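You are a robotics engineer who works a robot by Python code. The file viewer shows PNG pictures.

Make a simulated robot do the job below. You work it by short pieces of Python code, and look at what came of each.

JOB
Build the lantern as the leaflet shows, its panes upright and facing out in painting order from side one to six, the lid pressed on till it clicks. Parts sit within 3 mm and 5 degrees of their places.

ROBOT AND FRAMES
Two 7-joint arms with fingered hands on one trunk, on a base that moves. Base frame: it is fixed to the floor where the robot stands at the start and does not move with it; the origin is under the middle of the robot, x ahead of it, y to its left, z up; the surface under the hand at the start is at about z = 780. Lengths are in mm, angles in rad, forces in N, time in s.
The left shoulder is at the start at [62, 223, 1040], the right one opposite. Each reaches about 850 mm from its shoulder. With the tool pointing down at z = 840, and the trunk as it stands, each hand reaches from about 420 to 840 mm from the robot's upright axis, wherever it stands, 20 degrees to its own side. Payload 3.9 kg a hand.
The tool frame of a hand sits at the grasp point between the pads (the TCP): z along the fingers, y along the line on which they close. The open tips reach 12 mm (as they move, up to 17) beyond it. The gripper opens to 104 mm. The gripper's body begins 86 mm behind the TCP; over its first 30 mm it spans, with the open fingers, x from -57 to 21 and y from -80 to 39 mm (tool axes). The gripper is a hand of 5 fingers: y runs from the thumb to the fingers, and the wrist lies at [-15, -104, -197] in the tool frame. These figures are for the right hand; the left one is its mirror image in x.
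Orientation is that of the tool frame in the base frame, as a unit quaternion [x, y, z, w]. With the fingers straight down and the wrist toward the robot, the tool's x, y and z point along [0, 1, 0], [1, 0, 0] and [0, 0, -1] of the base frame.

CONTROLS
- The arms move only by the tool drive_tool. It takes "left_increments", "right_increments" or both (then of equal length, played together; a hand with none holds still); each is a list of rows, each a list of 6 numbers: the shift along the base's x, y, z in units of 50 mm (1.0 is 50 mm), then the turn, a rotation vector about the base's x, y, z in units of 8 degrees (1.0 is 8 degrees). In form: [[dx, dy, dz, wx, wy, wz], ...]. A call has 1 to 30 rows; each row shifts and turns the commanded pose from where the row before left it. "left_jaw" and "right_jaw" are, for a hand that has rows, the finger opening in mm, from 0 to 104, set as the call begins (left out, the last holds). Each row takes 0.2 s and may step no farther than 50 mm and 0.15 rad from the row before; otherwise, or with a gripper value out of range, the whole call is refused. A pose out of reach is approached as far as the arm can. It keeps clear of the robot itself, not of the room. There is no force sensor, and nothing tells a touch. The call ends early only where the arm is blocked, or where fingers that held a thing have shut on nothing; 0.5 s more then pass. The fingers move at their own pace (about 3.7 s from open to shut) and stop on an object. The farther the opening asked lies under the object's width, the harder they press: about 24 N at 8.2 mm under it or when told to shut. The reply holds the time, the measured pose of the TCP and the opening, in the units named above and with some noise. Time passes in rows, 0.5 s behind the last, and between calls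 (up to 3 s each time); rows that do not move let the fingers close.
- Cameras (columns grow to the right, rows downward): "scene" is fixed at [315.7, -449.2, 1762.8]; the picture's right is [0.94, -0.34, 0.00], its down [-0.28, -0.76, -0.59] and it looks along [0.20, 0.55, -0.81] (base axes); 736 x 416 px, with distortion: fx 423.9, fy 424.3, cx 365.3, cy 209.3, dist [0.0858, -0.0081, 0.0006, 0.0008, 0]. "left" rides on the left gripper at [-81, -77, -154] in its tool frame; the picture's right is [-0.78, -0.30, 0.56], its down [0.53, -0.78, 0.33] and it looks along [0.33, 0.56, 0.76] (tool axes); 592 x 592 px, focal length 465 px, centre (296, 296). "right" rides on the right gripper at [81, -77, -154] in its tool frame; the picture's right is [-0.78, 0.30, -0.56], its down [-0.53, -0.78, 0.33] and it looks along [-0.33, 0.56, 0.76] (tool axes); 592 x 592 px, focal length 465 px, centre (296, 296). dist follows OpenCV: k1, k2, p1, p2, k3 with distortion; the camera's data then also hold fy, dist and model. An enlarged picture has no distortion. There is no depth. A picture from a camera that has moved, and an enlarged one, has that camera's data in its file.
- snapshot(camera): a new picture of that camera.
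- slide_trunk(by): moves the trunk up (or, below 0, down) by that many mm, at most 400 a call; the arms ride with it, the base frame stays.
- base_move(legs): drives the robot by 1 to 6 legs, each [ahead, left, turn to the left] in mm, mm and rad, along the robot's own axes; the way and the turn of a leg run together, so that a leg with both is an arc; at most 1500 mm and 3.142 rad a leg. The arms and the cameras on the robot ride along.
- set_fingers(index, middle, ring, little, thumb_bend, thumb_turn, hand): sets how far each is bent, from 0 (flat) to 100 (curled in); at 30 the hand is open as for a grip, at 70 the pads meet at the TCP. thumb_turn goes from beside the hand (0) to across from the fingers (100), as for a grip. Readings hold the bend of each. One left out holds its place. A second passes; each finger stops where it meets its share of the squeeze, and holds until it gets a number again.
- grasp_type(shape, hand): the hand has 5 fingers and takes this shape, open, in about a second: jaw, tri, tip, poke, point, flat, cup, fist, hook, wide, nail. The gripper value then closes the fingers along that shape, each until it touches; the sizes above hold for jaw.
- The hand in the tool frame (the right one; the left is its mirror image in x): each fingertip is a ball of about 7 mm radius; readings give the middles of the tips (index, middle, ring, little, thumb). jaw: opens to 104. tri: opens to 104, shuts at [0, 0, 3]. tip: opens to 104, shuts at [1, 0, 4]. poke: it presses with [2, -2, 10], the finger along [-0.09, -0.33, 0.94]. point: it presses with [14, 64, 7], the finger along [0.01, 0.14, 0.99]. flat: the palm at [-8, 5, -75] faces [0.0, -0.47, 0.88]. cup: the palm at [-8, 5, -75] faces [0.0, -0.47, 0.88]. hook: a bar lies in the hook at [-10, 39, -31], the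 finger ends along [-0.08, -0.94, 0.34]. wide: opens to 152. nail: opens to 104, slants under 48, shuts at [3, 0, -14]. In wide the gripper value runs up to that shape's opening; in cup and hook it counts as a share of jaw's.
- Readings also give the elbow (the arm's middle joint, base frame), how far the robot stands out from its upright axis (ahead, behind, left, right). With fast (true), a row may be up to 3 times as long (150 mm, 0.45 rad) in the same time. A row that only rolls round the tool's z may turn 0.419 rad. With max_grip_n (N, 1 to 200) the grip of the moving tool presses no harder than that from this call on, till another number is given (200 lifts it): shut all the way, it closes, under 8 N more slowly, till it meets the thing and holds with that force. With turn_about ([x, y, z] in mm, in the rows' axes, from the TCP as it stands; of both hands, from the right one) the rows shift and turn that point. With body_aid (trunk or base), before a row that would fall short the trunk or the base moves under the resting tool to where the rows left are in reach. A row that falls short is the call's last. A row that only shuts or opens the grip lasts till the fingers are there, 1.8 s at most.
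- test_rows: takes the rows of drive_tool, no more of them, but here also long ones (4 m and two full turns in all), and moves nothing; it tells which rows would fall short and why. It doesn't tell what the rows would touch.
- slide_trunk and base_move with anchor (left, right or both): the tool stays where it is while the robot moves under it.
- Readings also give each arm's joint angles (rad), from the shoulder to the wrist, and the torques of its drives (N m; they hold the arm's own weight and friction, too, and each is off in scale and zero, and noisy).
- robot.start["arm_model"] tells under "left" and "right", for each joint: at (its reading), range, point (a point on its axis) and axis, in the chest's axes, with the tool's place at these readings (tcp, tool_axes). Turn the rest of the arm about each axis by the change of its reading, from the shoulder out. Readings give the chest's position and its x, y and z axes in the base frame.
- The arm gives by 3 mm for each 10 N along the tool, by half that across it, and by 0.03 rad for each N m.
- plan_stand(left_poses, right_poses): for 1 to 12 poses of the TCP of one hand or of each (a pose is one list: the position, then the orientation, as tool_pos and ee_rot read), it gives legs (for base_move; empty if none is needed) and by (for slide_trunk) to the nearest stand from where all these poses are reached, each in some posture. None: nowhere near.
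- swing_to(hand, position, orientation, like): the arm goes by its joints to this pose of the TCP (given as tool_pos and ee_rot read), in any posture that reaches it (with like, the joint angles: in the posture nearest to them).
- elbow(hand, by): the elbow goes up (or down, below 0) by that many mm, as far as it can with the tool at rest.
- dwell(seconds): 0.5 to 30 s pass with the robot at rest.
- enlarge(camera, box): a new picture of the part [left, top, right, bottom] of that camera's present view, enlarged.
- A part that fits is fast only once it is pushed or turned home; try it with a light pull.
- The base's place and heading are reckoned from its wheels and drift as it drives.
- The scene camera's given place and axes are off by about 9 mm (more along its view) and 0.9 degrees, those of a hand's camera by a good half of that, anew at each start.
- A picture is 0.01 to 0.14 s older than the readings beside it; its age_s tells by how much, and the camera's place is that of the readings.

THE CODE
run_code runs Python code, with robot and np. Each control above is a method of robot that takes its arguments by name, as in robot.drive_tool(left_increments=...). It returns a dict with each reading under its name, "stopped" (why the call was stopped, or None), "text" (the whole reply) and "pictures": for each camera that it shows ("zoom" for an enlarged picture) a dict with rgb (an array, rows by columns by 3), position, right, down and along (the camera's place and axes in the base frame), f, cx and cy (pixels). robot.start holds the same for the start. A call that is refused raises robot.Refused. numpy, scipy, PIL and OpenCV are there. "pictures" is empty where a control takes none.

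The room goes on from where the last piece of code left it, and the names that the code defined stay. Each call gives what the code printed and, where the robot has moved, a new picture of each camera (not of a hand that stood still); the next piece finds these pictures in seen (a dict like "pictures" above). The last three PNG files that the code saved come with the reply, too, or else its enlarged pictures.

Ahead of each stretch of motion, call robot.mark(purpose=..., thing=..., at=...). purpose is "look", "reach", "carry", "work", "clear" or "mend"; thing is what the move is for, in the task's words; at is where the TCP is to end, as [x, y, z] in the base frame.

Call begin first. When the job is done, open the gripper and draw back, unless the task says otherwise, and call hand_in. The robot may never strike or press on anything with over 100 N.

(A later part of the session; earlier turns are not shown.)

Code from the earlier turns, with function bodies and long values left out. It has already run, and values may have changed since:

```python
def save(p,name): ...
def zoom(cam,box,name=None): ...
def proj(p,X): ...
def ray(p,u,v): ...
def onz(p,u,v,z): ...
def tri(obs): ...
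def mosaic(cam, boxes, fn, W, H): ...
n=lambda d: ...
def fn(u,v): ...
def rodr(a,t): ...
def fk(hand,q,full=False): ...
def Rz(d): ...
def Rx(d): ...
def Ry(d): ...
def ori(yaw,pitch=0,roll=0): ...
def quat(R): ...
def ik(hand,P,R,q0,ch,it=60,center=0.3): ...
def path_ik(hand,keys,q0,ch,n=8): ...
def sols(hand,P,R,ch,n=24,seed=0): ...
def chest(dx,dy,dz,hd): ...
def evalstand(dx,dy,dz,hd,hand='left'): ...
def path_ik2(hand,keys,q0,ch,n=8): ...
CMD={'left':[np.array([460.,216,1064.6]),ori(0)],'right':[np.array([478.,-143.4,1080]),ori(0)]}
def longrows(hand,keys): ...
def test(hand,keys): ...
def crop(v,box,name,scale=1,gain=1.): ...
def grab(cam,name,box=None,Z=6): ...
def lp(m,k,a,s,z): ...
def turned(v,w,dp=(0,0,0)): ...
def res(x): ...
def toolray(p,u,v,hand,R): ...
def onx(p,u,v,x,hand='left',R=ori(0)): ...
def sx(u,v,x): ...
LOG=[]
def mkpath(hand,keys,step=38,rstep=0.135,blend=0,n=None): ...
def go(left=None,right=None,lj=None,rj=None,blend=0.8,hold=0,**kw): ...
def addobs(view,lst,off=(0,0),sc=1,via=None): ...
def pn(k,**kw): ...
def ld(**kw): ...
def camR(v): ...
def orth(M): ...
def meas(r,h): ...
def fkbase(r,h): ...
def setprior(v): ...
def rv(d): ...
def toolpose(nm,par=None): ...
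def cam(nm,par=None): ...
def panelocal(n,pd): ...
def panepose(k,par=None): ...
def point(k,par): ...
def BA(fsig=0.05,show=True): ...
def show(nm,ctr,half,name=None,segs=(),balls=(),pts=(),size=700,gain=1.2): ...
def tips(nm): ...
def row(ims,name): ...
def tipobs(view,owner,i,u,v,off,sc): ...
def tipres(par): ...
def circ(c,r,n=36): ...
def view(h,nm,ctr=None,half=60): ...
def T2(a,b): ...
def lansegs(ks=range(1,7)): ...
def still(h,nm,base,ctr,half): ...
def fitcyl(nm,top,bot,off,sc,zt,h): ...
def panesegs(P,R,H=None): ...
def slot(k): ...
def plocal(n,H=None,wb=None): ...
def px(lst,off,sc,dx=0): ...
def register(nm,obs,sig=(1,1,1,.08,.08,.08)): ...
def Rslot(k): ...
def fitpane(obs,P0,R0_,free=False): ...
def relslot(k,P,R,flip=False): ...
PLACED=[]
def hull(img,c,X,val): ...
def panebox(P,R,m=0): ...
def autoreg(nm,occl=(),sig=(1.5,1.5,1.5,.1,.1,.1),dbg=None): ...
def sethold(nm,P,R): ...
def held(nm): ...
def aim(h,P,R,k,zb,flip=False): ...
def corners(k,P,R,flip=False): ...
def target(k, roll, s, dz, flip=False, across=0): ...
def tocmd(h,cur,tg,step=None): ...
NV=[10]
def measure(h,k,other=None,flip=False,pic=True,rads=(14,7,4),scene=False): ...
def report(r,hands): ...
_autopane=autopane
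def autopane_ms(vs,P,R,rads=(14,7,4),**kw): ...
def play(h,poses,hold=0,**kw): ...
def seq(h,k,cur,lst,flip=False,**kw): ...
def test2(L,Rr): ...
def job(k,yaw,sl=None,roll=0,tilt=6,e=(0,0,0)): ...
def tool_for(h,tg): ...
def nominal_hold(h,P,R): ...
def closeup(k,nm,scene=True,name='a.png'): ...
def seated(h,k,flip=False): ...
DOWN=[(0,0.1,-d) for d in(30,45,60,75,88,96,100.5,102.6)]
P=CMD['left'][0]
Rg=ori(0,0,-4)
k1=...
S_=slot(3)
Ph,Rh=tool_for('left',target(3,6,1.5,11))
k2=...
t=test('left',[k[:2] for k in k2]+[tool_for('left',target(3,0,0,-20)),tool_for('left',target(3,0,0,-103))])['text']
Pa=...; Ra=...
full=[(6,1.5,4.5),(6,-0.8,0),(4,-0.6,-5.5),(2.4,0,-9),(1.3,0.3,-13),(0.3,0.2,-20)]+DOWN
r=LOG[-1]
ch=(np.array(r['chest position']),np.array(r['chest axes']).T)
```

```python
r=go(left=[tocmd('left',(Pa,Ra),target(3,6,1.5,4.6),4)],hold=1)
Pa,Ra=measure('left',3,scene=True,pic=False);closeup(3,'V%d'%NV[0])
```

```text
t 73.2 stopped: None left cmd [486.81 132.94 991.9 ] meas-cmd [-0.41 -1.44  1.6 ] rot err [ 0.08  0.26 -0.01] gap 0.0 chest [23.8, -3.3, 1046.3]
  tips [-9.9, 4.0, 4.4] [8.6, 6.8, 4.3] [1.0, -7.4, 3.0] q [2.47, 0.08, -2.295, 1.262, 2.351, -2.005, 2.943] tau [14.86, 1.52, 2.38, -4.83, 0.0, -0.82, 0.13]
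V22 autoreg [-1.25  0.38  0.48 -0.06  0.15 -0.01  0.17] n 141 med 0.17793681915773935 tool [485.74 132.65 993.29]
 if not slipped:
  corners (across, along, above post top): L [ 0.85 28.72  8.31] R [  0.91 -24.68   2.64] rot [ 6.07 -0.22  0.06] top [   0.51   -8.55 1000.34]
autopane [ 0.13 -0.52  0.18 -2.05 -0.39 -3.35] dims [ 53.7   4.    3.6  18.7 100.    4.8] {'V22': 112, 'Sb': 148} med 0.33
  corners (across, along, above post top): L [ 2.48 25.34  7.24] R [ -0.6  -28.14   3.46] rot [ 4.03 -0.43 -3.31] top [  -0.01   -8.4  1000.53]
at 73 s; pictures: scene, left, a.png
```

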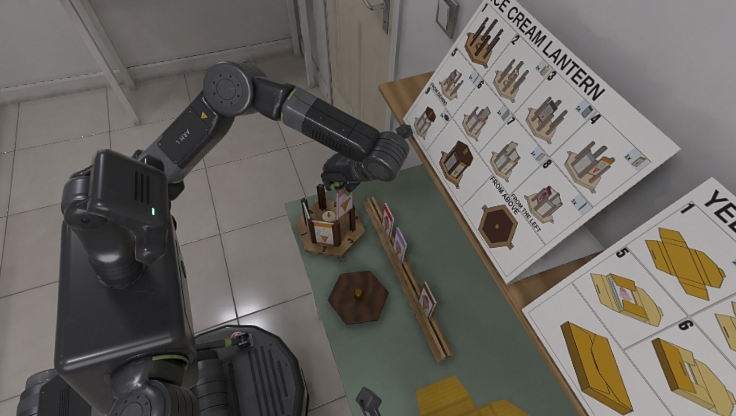

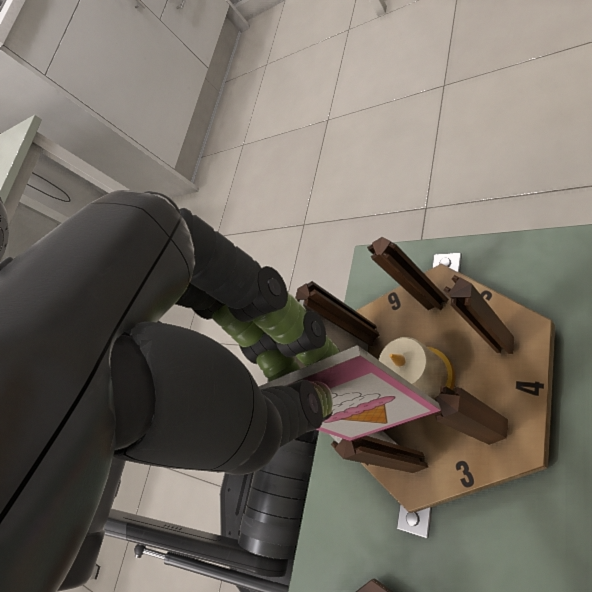

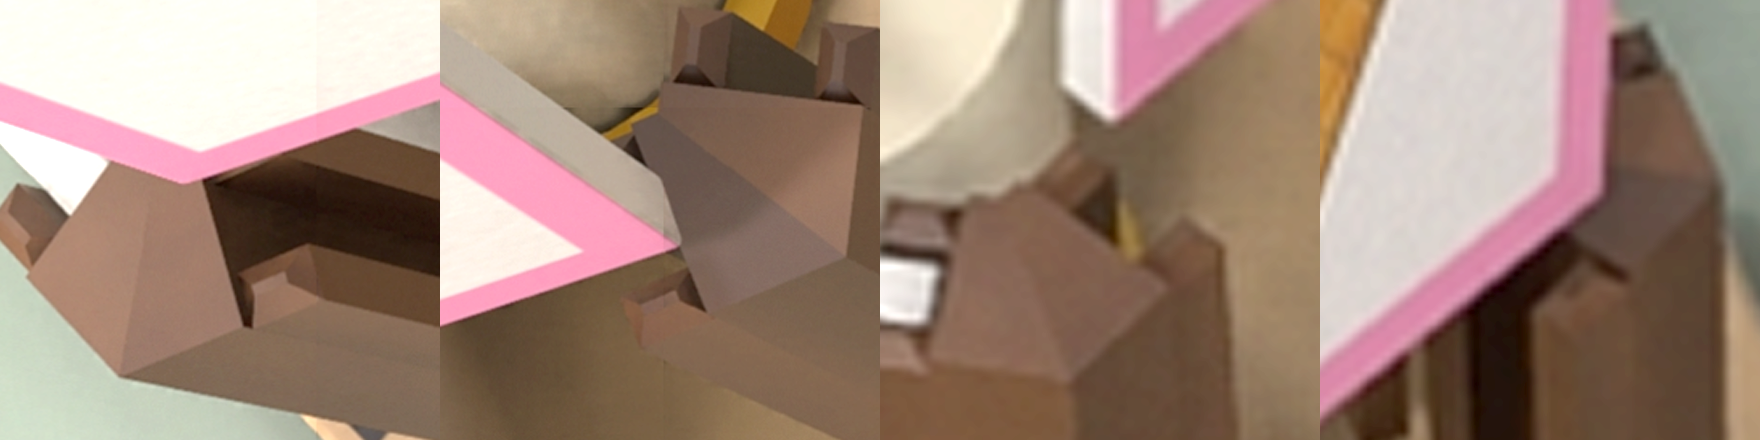

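```python
ks=[tocmd('left',(Pa,Ra),target(3,*a)) for a in full]
print(test('left',ks)['text'])
for P_,R_ in(ks[0],ks[5]):print(P_+R_@[-86,-85,-165],P_+R_@[15,-104,-197])
print(LOG[-1]['text'])
```

```text
every row is in reach
left fingertips at the last pose, as now bent (base frame): [[485.0, 138.0, 882.0], [469.0, 129.0, 881.0], [460.0, 106.0, 950.0], [451.0, 98.0, 954.0], [484.0, 122.0, 882.0]]
[ 615.74  116.84 1148.9 ] [ 549.3    39.66 1183.77]
[ 595.03  104.74 1134.41] [ 526.01   26.06 1159.54]
time: 73.2
left_tool_pos: [486.4, 131.5, 993.5]
left_ee_rot: [-0.296, 0.955, 0.021, -0.009]
left_finger_gap: 0.0
left_shape: tri
left_bend: [70.0, 70.0, 100.0, 100.0, 70.0, 100.0]
left_fingertips: [[-9.9, 4.0, 4.4], [8.6, 6.8, 4.3], [25.4, -4.8, -65.7], [37.3, -4.8, -70.8], [1.0, -7.4, 3.0]]
left_joint angles: [2.47, 0.08, -2.295, 1.262, 2.351, -2.005, 2.943]
left_joint torques: [14.86, 1.52, 2.38, -4.83, 0.0, -0.82, 0.13]
left_elbow: [318.0, 237.8, 1245.2]
right_tool_pos: [451.6, -420.6, 962.6]
right_ee_rot: [0.707, 0.707, 0.0, -0.001]
right_finger_gap: 17.8
right_shape: tri
right_bend: [63.0, 63.0, 95.0, 97.0, 63.0, 100.0]
right_fingertips: [[8.9, 16.2, 4.0], [-8.6, 16.6, 3.9], [-24.7, -6.8, -54.8], [-37.2, -8.2, -61.6], [0.4, -17.3, 2.1]]
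right_joint angles: [1.976, 1.541, -1.381, 2.004, -1.682, 1.365, -2.669]
right_joint torques: [6.72, -2.52, 7.17, -0.39, -0.2, -0.5, -0.05]
right_elbow: [87.7, -549.1, 1052.0]
left joints allow a turn about the tool's z of: [5.76, -0.175]
trunk travel left (down, up): [-166.0, 226.0]
robot x, y, heading: [0.6, -2.8, 0.001]
stands out: [600.0, 427.0, 309.0, 616.0]
chest position: [23.8, -3.3, 1046.3]
chest axes: [[0.9831, 0.0004, -0.183], [0.0, 1.0, 0.002], [0.183, -0.0019, 0.9831]]
at 73 s; pictures: scene
```

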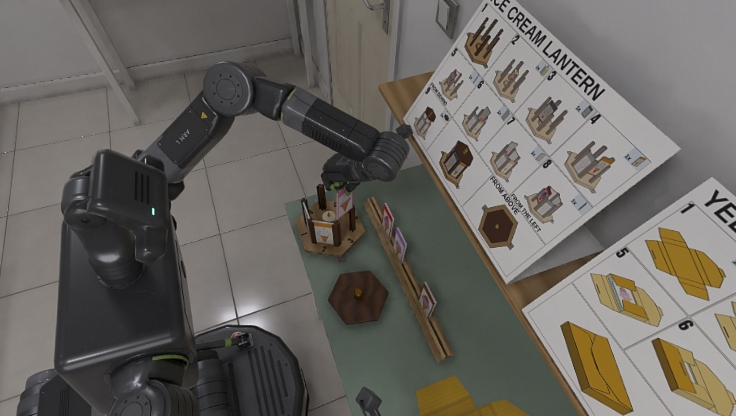

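```python
P_,R_=CMD['left'];print('camera box predicted at px',proj(cam('S1'),P_+R_@[-86,-85,-165])/6)
r=go(left=[tocmd('left',(Pa,Ra),target(3,5.5,1.5,3.6),4)],hold=1)
Pa,Ra=measure('left',3,scene=True,pic=False);closeup(3,'V%d'%NV[0])
```

```text
camera box predicted at px [[404.24 133.39]]
t 73.9 stopped: None left cmd [486.32 132.62 989.94] meas-cmd [-0.02 -1.22  1.96] rot err [ 0.31  0.04 -0.31] gap 0.0 chest [23.7, -3.3, 1046.7]
  tips [-9.9, 4.0, 4.4] [8.6, 6.8, 4.3] [1.0, -7.4, 3.0] q [2.463, 0.077, -2.32, 1.237, 2.396, -2.011, 2.962] tau [15.51, 1.45, 2.79, -4.22, -0.04, -0.69, 0.05]
V23 autoreg [-1.07  0.8   0.49 -0.05  0.12  0.03  0.2 ] n 138 med 0.252360577277338 tool [485.12 133.16 991.33]
 if not slipped:
  corners (across, along, above post top): L [ 1.2  27.37  5.92] R [  1.02 -26.12   1.12] rot [ 5.13 -0.16 -0.2 ] top [  0.82  -8.31 998.55]
autopane [-0.07  0.03 -0.11 -0.15  0.01 -0.11] dims [ 53.7   4.    3.6  18.7 100.    4.8] {'V23': 126, 'Sb': 146} med 0.32
  corners (across, along, above post top): L [ 1.29 27.16  5.72] R [  1.01 -26.34   1.06] rot [ 4.98 -0.14 -0.31] top [  0.88  -8.26 998.44]
at 74 s; pictures: scene, left, a.png
```

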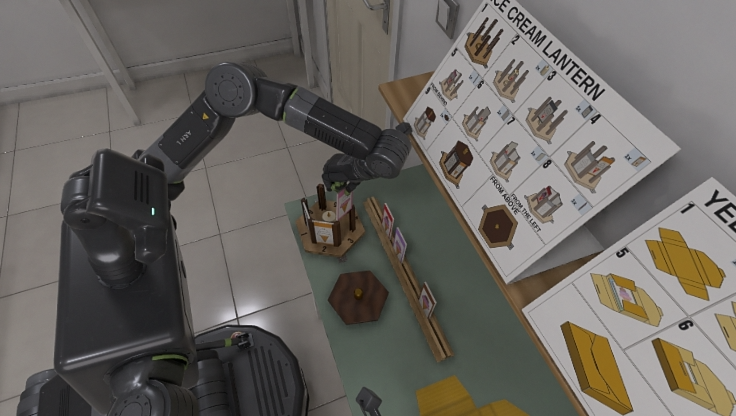

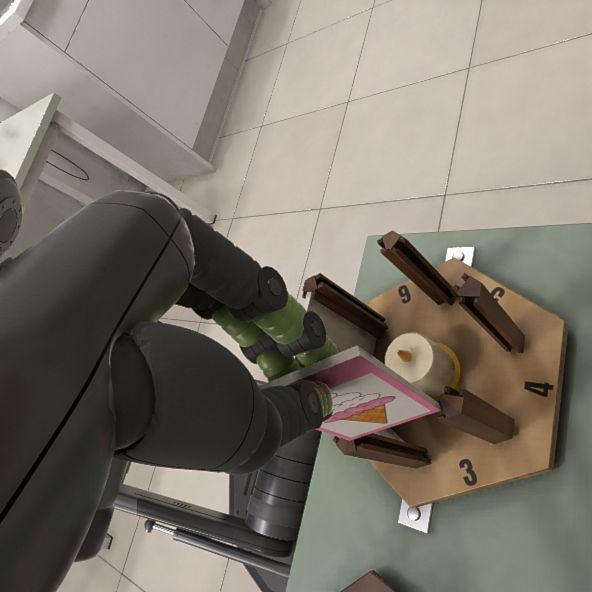

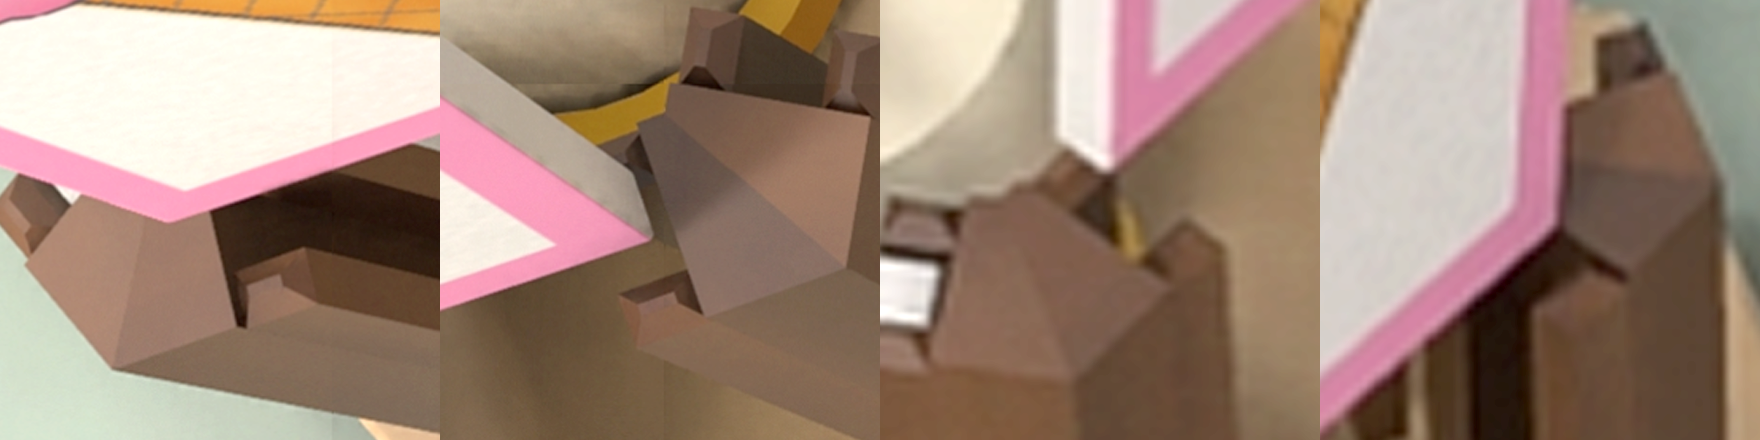

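```python
r=seq('left',3,(Pa,Ra),[(5.1,0.7,2.6),(5.1,0.6,0.9),(5.1,-0.5,0)])
Pa,Ra=measure('left',3,scene=True,pic=False);closeup(3,'V%d'%NV[0])
```

```text
t 75.0 stopped: None left cmd [487.73 132.4  986.53] meas-cmd [ 0.87 -0.3   1.97] rot err [ 0.06  0.21 -0.1 ] gap 0.0 chest [23.6, -3.2, 1046.7]
  tips [-9.9, 4.0, 4.4] [8.6, 6.8, 4.3] [1.0, -7.4, 3.0] q [2.45, 0.079, -2.32, 1.225, 2.398, -2.009, 2.962] tau [15.01, 1.8, 2.49, -4.83, -0.11, -0.78, 0.05]
V24 autoreg [-1.16  0.6   0.52 -0.01  0.12 -0.    0.19] n 135 med 0.2457351979152433 tool [487.   133.01 988.23]
 if not slipped:
  corners (across, along, above post top): L [-0.43 26.25  2.87] R [ -0.31 -27.21  -2.17] rot [5.39 0.12 0.14] top [ -0.15  -9.87 995.34]
autopane [-0.01  0.01 -0.06  0.21 -0.02  0.03] dims [ 53.7   4.    3.6  18.7 100.    4.8] {'V24': 127, 'Sb': 148} med 0.34
  corners (across, along, above post top): L [-0.4  26.61  2.95] R [ -0.24 -26.84  -2.29] rot [5.6  0.1  0.17] top [ -0.14  -9.87 995.28]
at 75 s; pictures: scene, left, a.png
```

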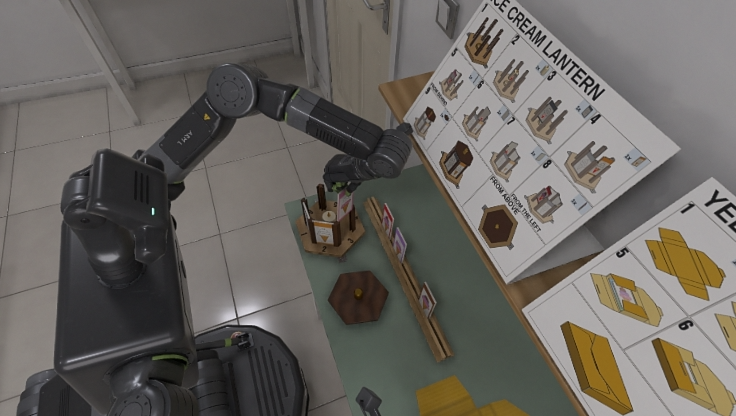

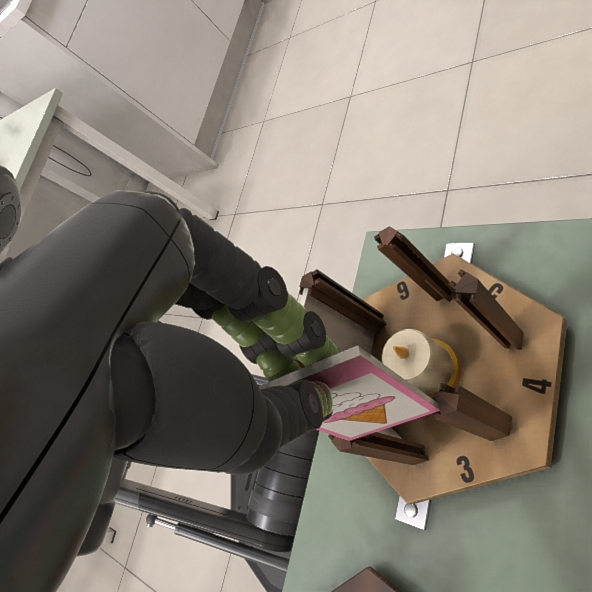

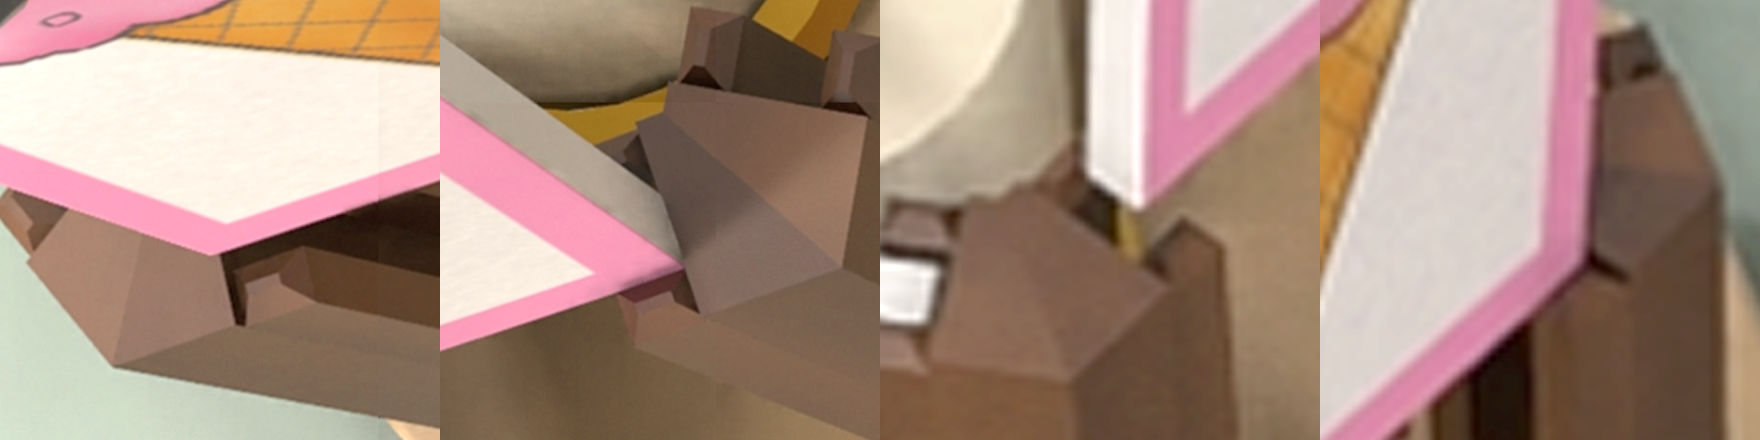

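```python
r=seq('left',3,(Pa,Ra),[(4.9,-0.3,-2),(3.8,-0.3,-4.5),(3,-0.2,-6.5)])
Pa,Ra=measure('left',3,scene=True,pic=False);closeup(3,'V%d'%NV[0])
```

```text
t 76.0 stopped: None left cmd [484.17 130.49 980.01] meas-cmd [-0.97 -0.19  1.59] rot err [-0.22  0.24  0.14] gap 0.0 chest [23.4, -3.3, 1046.7]
  tips [-10.2, 4.2, 4.1] [7.9, 8.0, 3.8] [-0.1, -7.9, 2.8] q [2.464, 0.077, -2.321, 1.279, 2.389, -1.965, 3.011] tau [15.58, 1.67, 2.67, -4.65, -0.06, -0.72, 0.12]
V25 autoreg [-0.78  0.43  0.38 -0.02  0.13 -0.06  0.2 ] n 140 med 0.2306875098612653 tool [483.31 130.86 981.29]
 if not slipped:
  corners (across, along, above post top): L [-0.52 27.07 -5.4 ] R [ -0.43 -26.55  -8.38] rot [3.19 0.2  0.1 ] top [ -0.13  -5.3  988.38]
autopane [ 0.69  0.43  0.21  0.46 -0.17  0.27] dims [ 53.7   4.    3.6  18.7 100.    4.8] {'V25': 122, 'Sb': 145} med 0.36
  corners (across, along, above post top): L [-0.34 27.05 -4.93] R [  0.01 -26.54  -8.35] rot [3.65 0.02 0.37] top [ -0.11  -6.11 988.59]
at 76 s; pictures: scene, left, a.png
```

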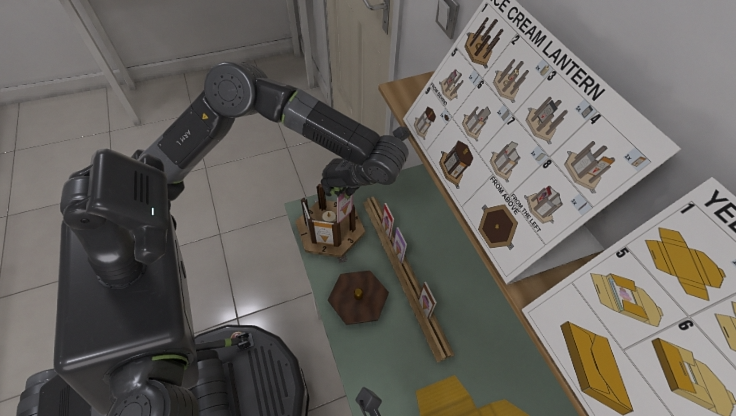

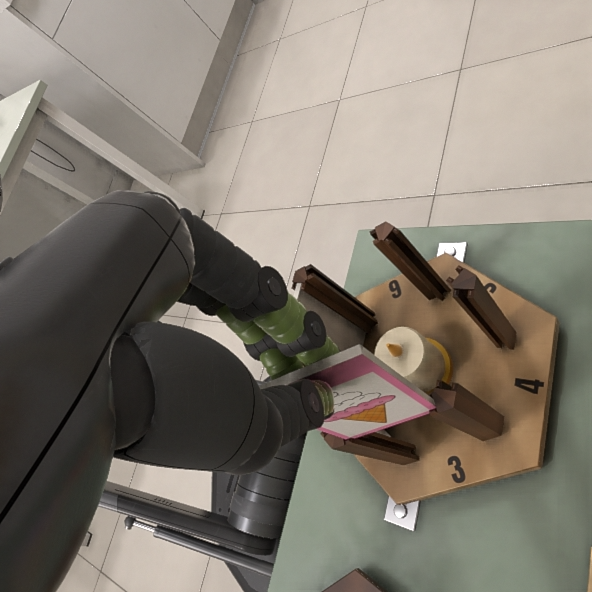

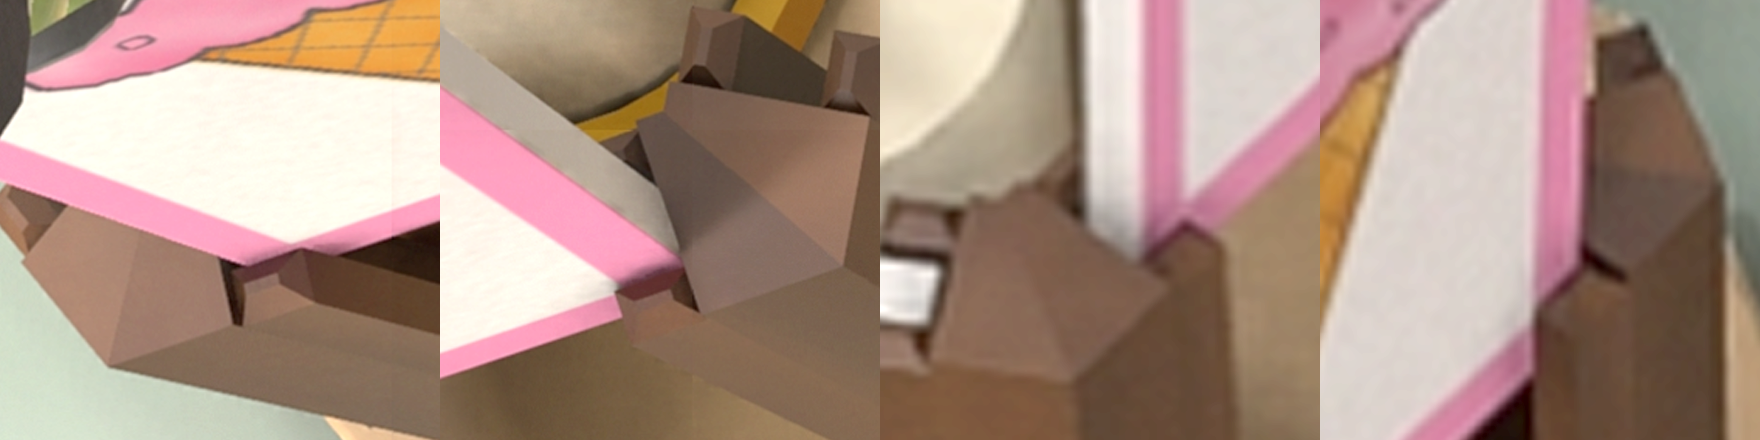

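```python
lst=[(2.4,0.2,-9.5),(1.2,0.2,-14),(0.3,0.1,-21)]+[(0,0,-d) for d in(31,43,55,67,79,89,96,100.5,102.6)]
ks=[tocmd('left',(Pa,Ra),target(3,*a)) for a in lst]
ks=[(P_,Rz(-min(3,0.6*(i+1)))@R_) for i,(P_,R_) in enumerate(ks)]
t=test('left',ks)['text'];print(t)
if t.startswith('every'):
    r=play('left',ks[:5])
    Pa,Ra=measure('left',3,scene=True)
```

```text
every row is in reach
left fingertips at the last pose, as now bent (base frame): [[485.0, 137.0, 882.0], [469.0, 129.0, 881.0], [458.0, 106.0, 949.0], [448.0, 98.0, 953.0], [484.0, 121.0, 882.0]]
t 77.4 stopped: None left cmd [479.31 127.79 943.79] meas-cmd [ 0.29 -1.49  0.21] rot err [-0.02  0.17  0.07] gap 0.0 chest [23.6, -2.9, 1047.5]
  tips [-9.8, 5.0, 4.6] [7.9, 8.0, 3.8] [-0.1, -7.9, 2.8] q [2.505, 0.012, -2.435, 1.408, 2.407, -1.778, 3.011] tau [15.12, 2.2, 2.31, -4.44, -0.13, -0.68, 0.14]
V26 autoreg [-0.81  1.13  0.18 -0.01  0.12  0.    0.19] n 131 med 0.2488347817801408 tool [478.96 128.61 944.34]
 if not slipped:
  corners (across, along, above post top): L [  1.69  25.8  -43.78] R [ -1.09 -27.83 -43.6 ] rot [-0.19 -0.15 -2.96] top [  0.05  -0.67 951.74]
autopane [ 0.18  0.18 -0.1   0.87 -2.87  1.92] dims [ 53.7   4.    3.6  18.7 100.    4.8] {'V26': 86, 'Sb': 114} med 0.4
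  corners (across, along, above post top): L [  0.69  27.2  -43.44] R [ -0.31 -26.49 -44.13] rot [ 0.73 -0.04 -1.07] top [  0.11  -0.92 951.64]
V26 None off (1244, 1616) scale 0.38
Sb None off (1963, 1173) scale 2.75
at 77 s; pictures: scene, left, a.png
```

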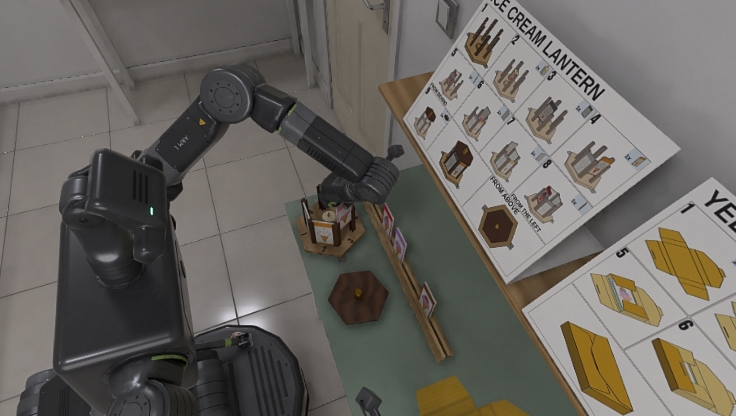

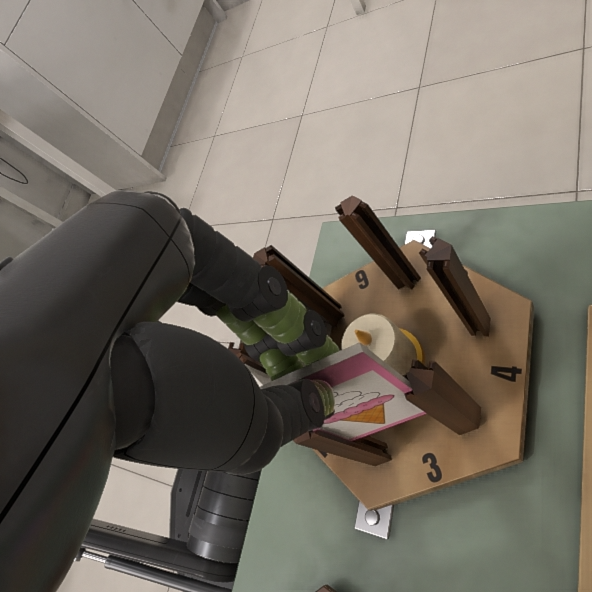

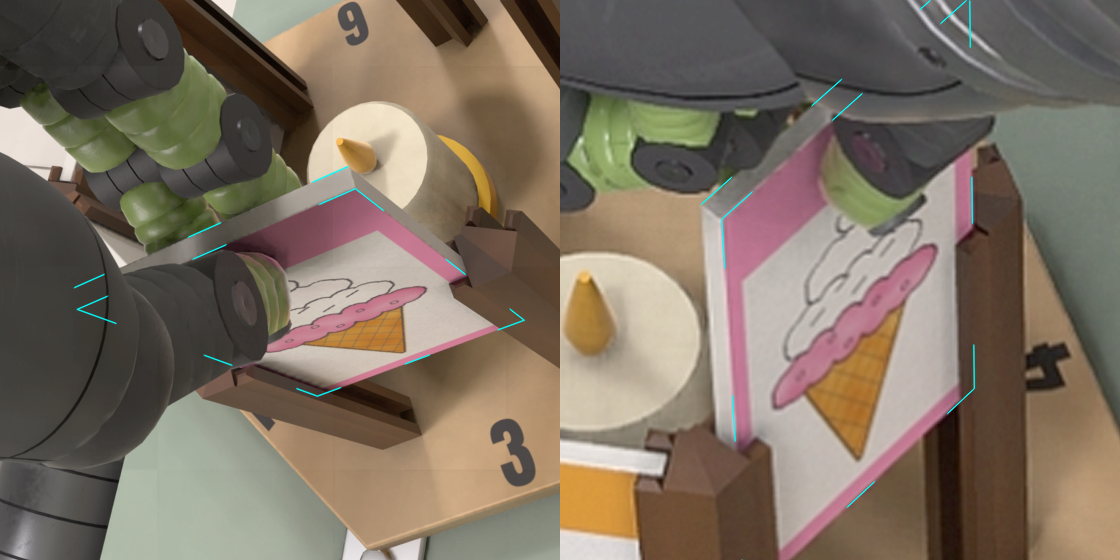

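```python
d=Rslot(3)@[0,0.5,0.3]
r=play('left',[(P_+d,R_) for P_,R_ in ks[5:]])
seated('left',3)
```

```text
t 79.3 stopped: None left cmd [478.88 127.54 884.49] meas-cmd [ 0.52 -0.04  2.01] rot err [0.09 0.21 0.08] gap 0.0 chest [24.6, -2.5, 1045.0]
  tips [-8.2, 5.1, 3.6] [9.0, 6.5, 3.4] [-0.1, -7.9, 2.8] q [2.459, -0.058, -2.545, 1.456, 2.449, -1.613, 3.014] tau [13.98, 3.21, 1.05, -4.44, -0.26, -0.57, 0.04]
V27 autoreg [-0.78  0.42  0.18 -0.01  0.05 -0.05  0.1 ] n 112 med 0.29116375747927886 tool [478.52 128.07 885.7 ]
  corners (across, along, above post top): L [   0.49   27.74 -102.11] R [  -0.58  -25.95 -102.73] rot [ 0.66 -0.05 -1.14] top [ -0.14  -0.26 893.  ]
V27 None off (1219, 1581) scale 0.39
Sb None off (1907, 1192) scale 1.85
at 79 s; pictures: scene, left, a.png
```

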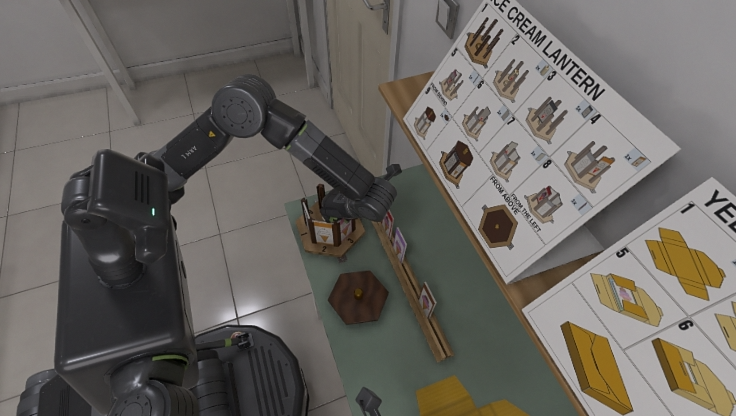

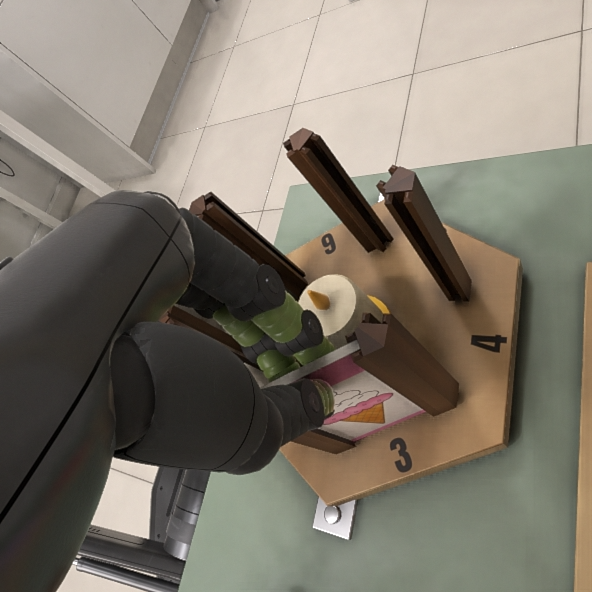

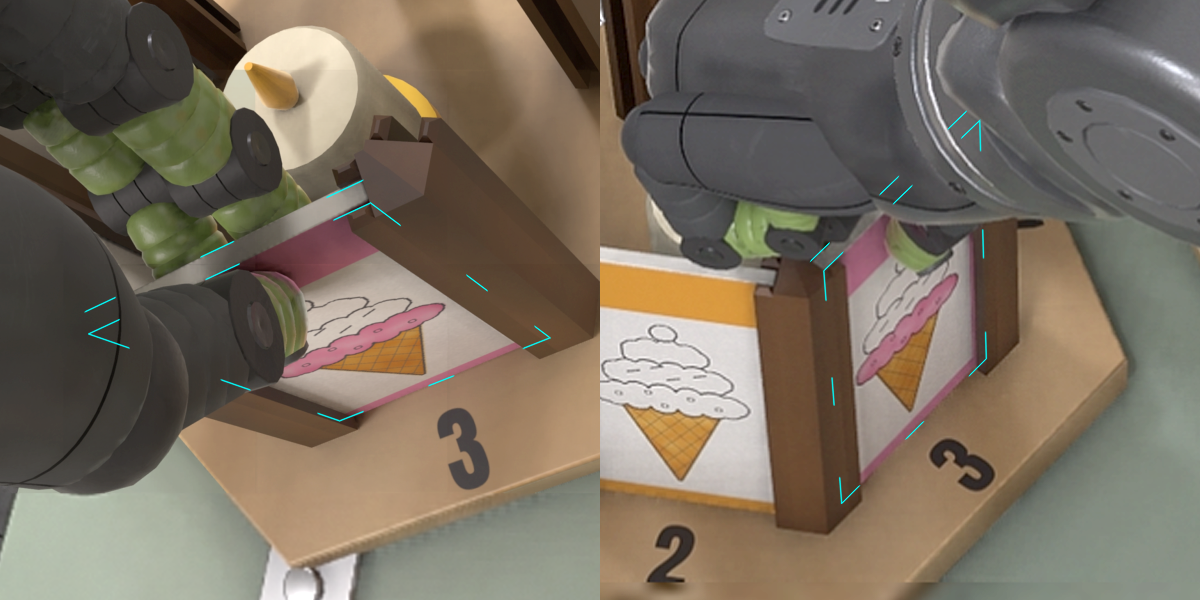

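```python
PLACED[:]=[1,2,3]
P=CMD['left'][0];y4=29.0
k1=[(P+[0,0,40],Rz(-3)@CMD['left'][1],22),([485,100,945],ori(85)),([575,40,935],ori(5)),([589.8,y4,906],ori(0),22),([589.8,y4,877.3],ori(0),16)]
S5=slot(5);S4=slot(4)
k2=[([590,y4,915],ori(0)),([555,45,1005],ori(8)),(S5+[0,0,1005],ori(60,0,6)),(S5+[0,0,885],ori(60)),(S5+[0,0,925],ori(60)),(S5+[0,0,930],ori(-30)),(S5+[0,0,925],ori(-120)),(S5+[0,0,885],ori(-120)),(S5+[0,0,1005],ori(-120)),(S4+[0,0,1005],ori(0,0,6)),(S4+[0,0,885],ori(0))]
t=test('left',[k[:2] for k in k1+k2])['text'];print(t)
if t.startswith('every'):
    robot.mark(purpose='clear',thing='pink pane (side three)',at=(P+[0,0,40]).tolist())
    r=go(left=[(P,None)],lj=22)
    robot.mark(purpose='reach',thing='purple pane (side four)',at=[590,y4,877])
    r=go(left=k1,lj=30)
    view('left','L2',[590,y4,860],70)
    show('L2',[590,y4,870],60,'a.png',segs=panesegs(*panepose(4)),size=500)
```

```text
every row is in reach
left fingertips at the last pose, as now bent (base frame): [[513.0, 169.0, 882.0], [514.0, 186.0, 883.0], [504.0, 202.0, 952.0], [503.0, 214.0, 957.0], [500.0, 177.0, 883.0]]
t 81.0 stopped: None left cmd [478.88 127.54 884.49] meas-cmd [0.82 0.26 1.61] rot err [0.09 0.21 0.08] gap 22.3 chest [24.7, -2.4, 1045.0]
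  tips [-9.5, 19.1, 5.1] [9.7, 18.4, 4.0] [-0.2, -18.6, 3.3] q [2.459, -0.058, -2.546, 1.456, 2.447, -1.613, 3.014] tau [14.81, 2.4, 1.56, -4.39, -0.12, -0.69, 0.06]
t 85.9 stopped: None left cmd [589.8  29.  877.3] meas-cmd [0.3 0.9 2.9] rot err [ 0.16 -0.16  0.  ] gap 29.6 chest [23.5, -1.4, 1046.1]
  tips [-9.3, 22.4, 4.4] [9.0, 21.9, 3.4] [0.1, -23.0, 2.7] q [2.175, 0.312, -2.016, 1.646, 1.285, -1.087, 1.45] tau [16.03, 0.15, 5.52, -3.03, -0.65, 0.12, 0.13]
L2 a.png off (1008, 1401) scale 0.28
at 86 s; pictures: scene, left, a.png
```

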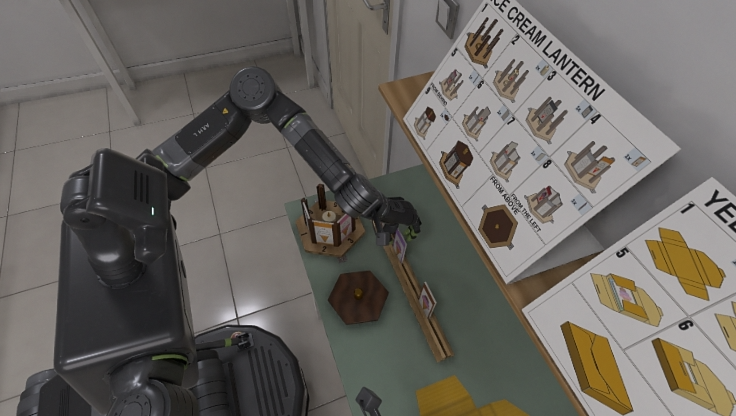

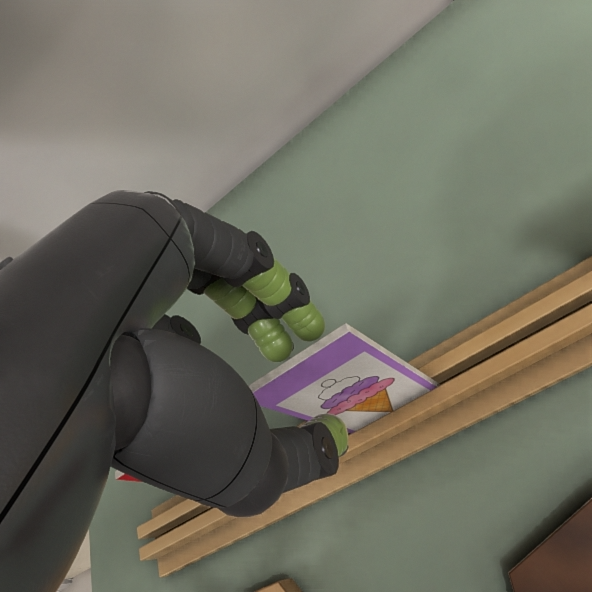

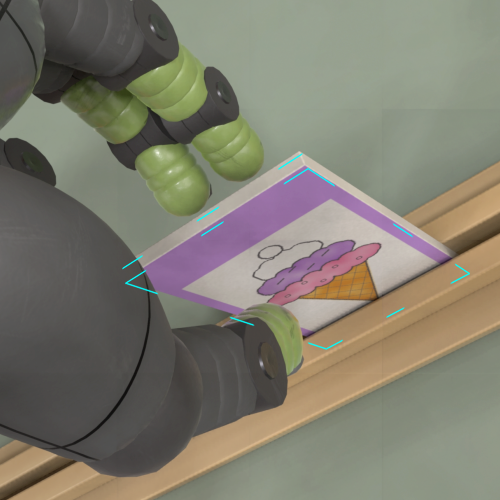

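```python
r=go(left=[(CMD['left'][0],None)],lj=0,max_grip_n=14,hold=1)
nominal_hold('left',[589.8,y4-0.5,884.8],Ry(1.5))
Ph,Rh=tool_for('left',target(5,6,1.5,11,flip=True))
k2=[([590,y4,915],ori(0),15),([556,36,975],ori(4)),([535,95,1012],ori(22,0,2)),(Ph+[4,-12,6],Rz(-3)@Rh),(Ph,Rh,15)]
t=test('left',[k[:2] for k in k2])['text'];print(t)
if t.startswith('every'):
    robot.mark(purpose='carry',thing='purple pane, to an empty slot to grip it anew from its back',at=(slot(5)+[0,0,886]).tolist())
    r=go(left=k2)
    Pa,Ra=measure('left',5,scene=True,flip=True)
```

```text
t 88.2 stopped: None left cmd [589.8  29.  877.3] meas-cmd [0.4 1.1 3.1] rot err [ 0.24 -0.24  0.08] gap 0.0 chest [23.4, -1.4, 1046.1]
  tips [-9.1, 4.0, 4.1] [8.9, 4.8, 3.2] [0.2, -9.8, 3.4] q [2.176, 0.314, -2.016, 1.646, 1.283, -1.089, 1.452] tau [16.06, 0.16, 5.69, -2.78, -0.48, 0.11, 0.08]
every row is in reach
left fingertips at the last pose, as now bent (base frame): [[496.0, 221.0, 996.0], [481.0, 230.0, 999.0], [467.0, 224.0, 1067.0], [457.0, 228.0, 1072.0], [481.0, 214.0, 998.0]]
t 91.4 stopped: None left cmd [486.31 221.41 999.47] meas-cmd [0.79 0.69 4.03] rot err [ 0.21 -0.08 -0.03] gap 0.3 chest [22.8, -1.1, 1046.4]
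  tips [-9.1, 4.0, 4.1] [7.6, 6.0, 2.8] [-0.2, -8.4, 1.7] q [2.587, 0.52, -2.136, 1.822, 1.698, -1.772, 2.039] tau [12.94, -1.91, 4.02, -3.81, -0.67, -0.48, 0.1]
V28 autoreg [ 0.18  0.49  0.04 -0.02  0.14 -0.04  0.44] n 107 med 0.2558008903769146 tool [ 487.15  222.05 1001.29]
 if not slipped:
  corners (across, along, above post top): L [ 1.07 27.9  15.67] R [  1.07 -25.5    9.99] rot [ 6.07 -0.06 -0.01] top [   0.96   -9.37 1007.69]
autopane [-0.59 -0.58  0.23 -0.23  1.04 -2.38] dims [ 53.7   4.    3.6  18.7 100.    4.8] {'V28': 122, 'Sb': 157} med 0.47
  corners (across, along, above post top): L [ 1.41 27.74 15.75] R [ -4.56 -25.35  10.33] rot [ 5.88  1.33 -6.32] top [   0.16   -9.15 1007.92]
V28 None off (1528, 1745) scale 0.42
Sb None off (1895, 1006) scale 2.89
at 91 s; pictures: scene, left, a.png
```

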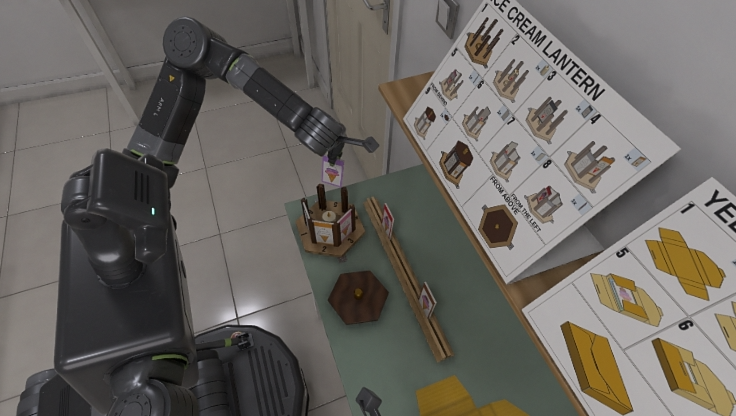

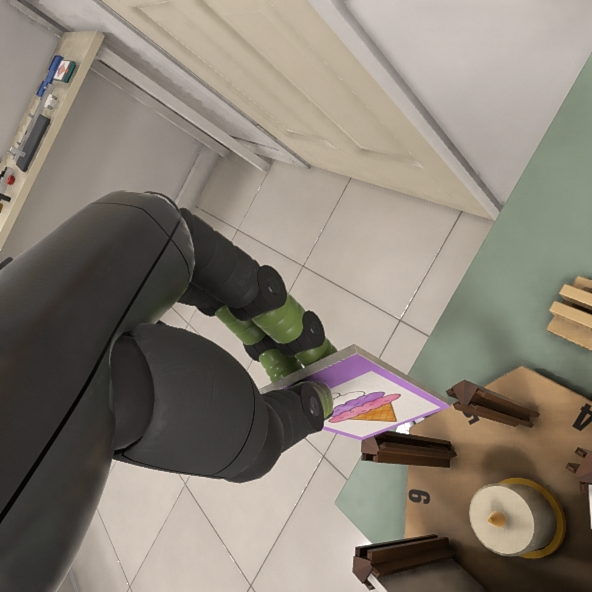

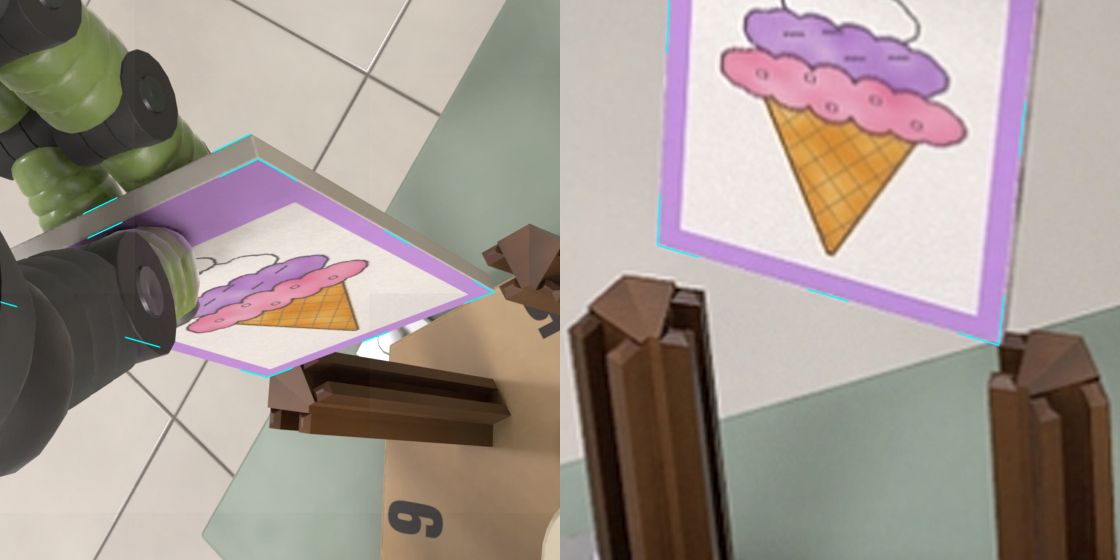

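```python
r=go(left=[tocmd('left',(Pa,Ra),target(5,6,1.5,4.2,flip=True),4)],hold=1)
Pa,Ra=measure('left',5,scene=True,pic=False,flip=True);closeup(5,'V%d'%NV[0])
```

```text
t 92.7 stopped: None left cmd [486.08 221.46 990.64] meas-cmd [0.32 0.24 1.66] rot err [ 0.03 -0.12  0.25] gap 0.3 chest [22.8, -1.1, 1046.4]
  tips [-9.1, 4.0, 4.1] [7.6, 6.0, 2.8] [-0.2, -8.4, 1.7] q [2.564, 0.478, -2.155, 1.805, 1.721, -1.81, 2.154] tau [13.36, -2.2, 4.05, -3.74, -0.49, -0.55, 0.1]
V29 autoreg [-0.83  0.79  0.61  0.01  0.04  0.    0.36] n 99 med 0.2514199371111967 tool [485.66 222.32 992.2 ]
 if not slipped:
  corners (across, along, above post top): L [-0.25 29.1   6.64] R [ -0.12 -24.32   1.16] rot [ 5.87 -0.15  0.14] top [ -0.43  -7.84 998.8 ]
autopane [ 0.18 -0.26  0.16 -0.02 -0.08  0.44] dims [ 53.7   4.    3.6  18.7 100.    4.8] {'V29': 130, 'Sb': 151} med 0.51
  corners (across, along, above post top): L [-0.46 28.78  6.79] R [  0.09 -24.64   1.33] rot [ 5.84 -0.25  0.57] top [ -0.57  -8.12 998.97]
at 93 s; pictures: scene, left, a.png
```

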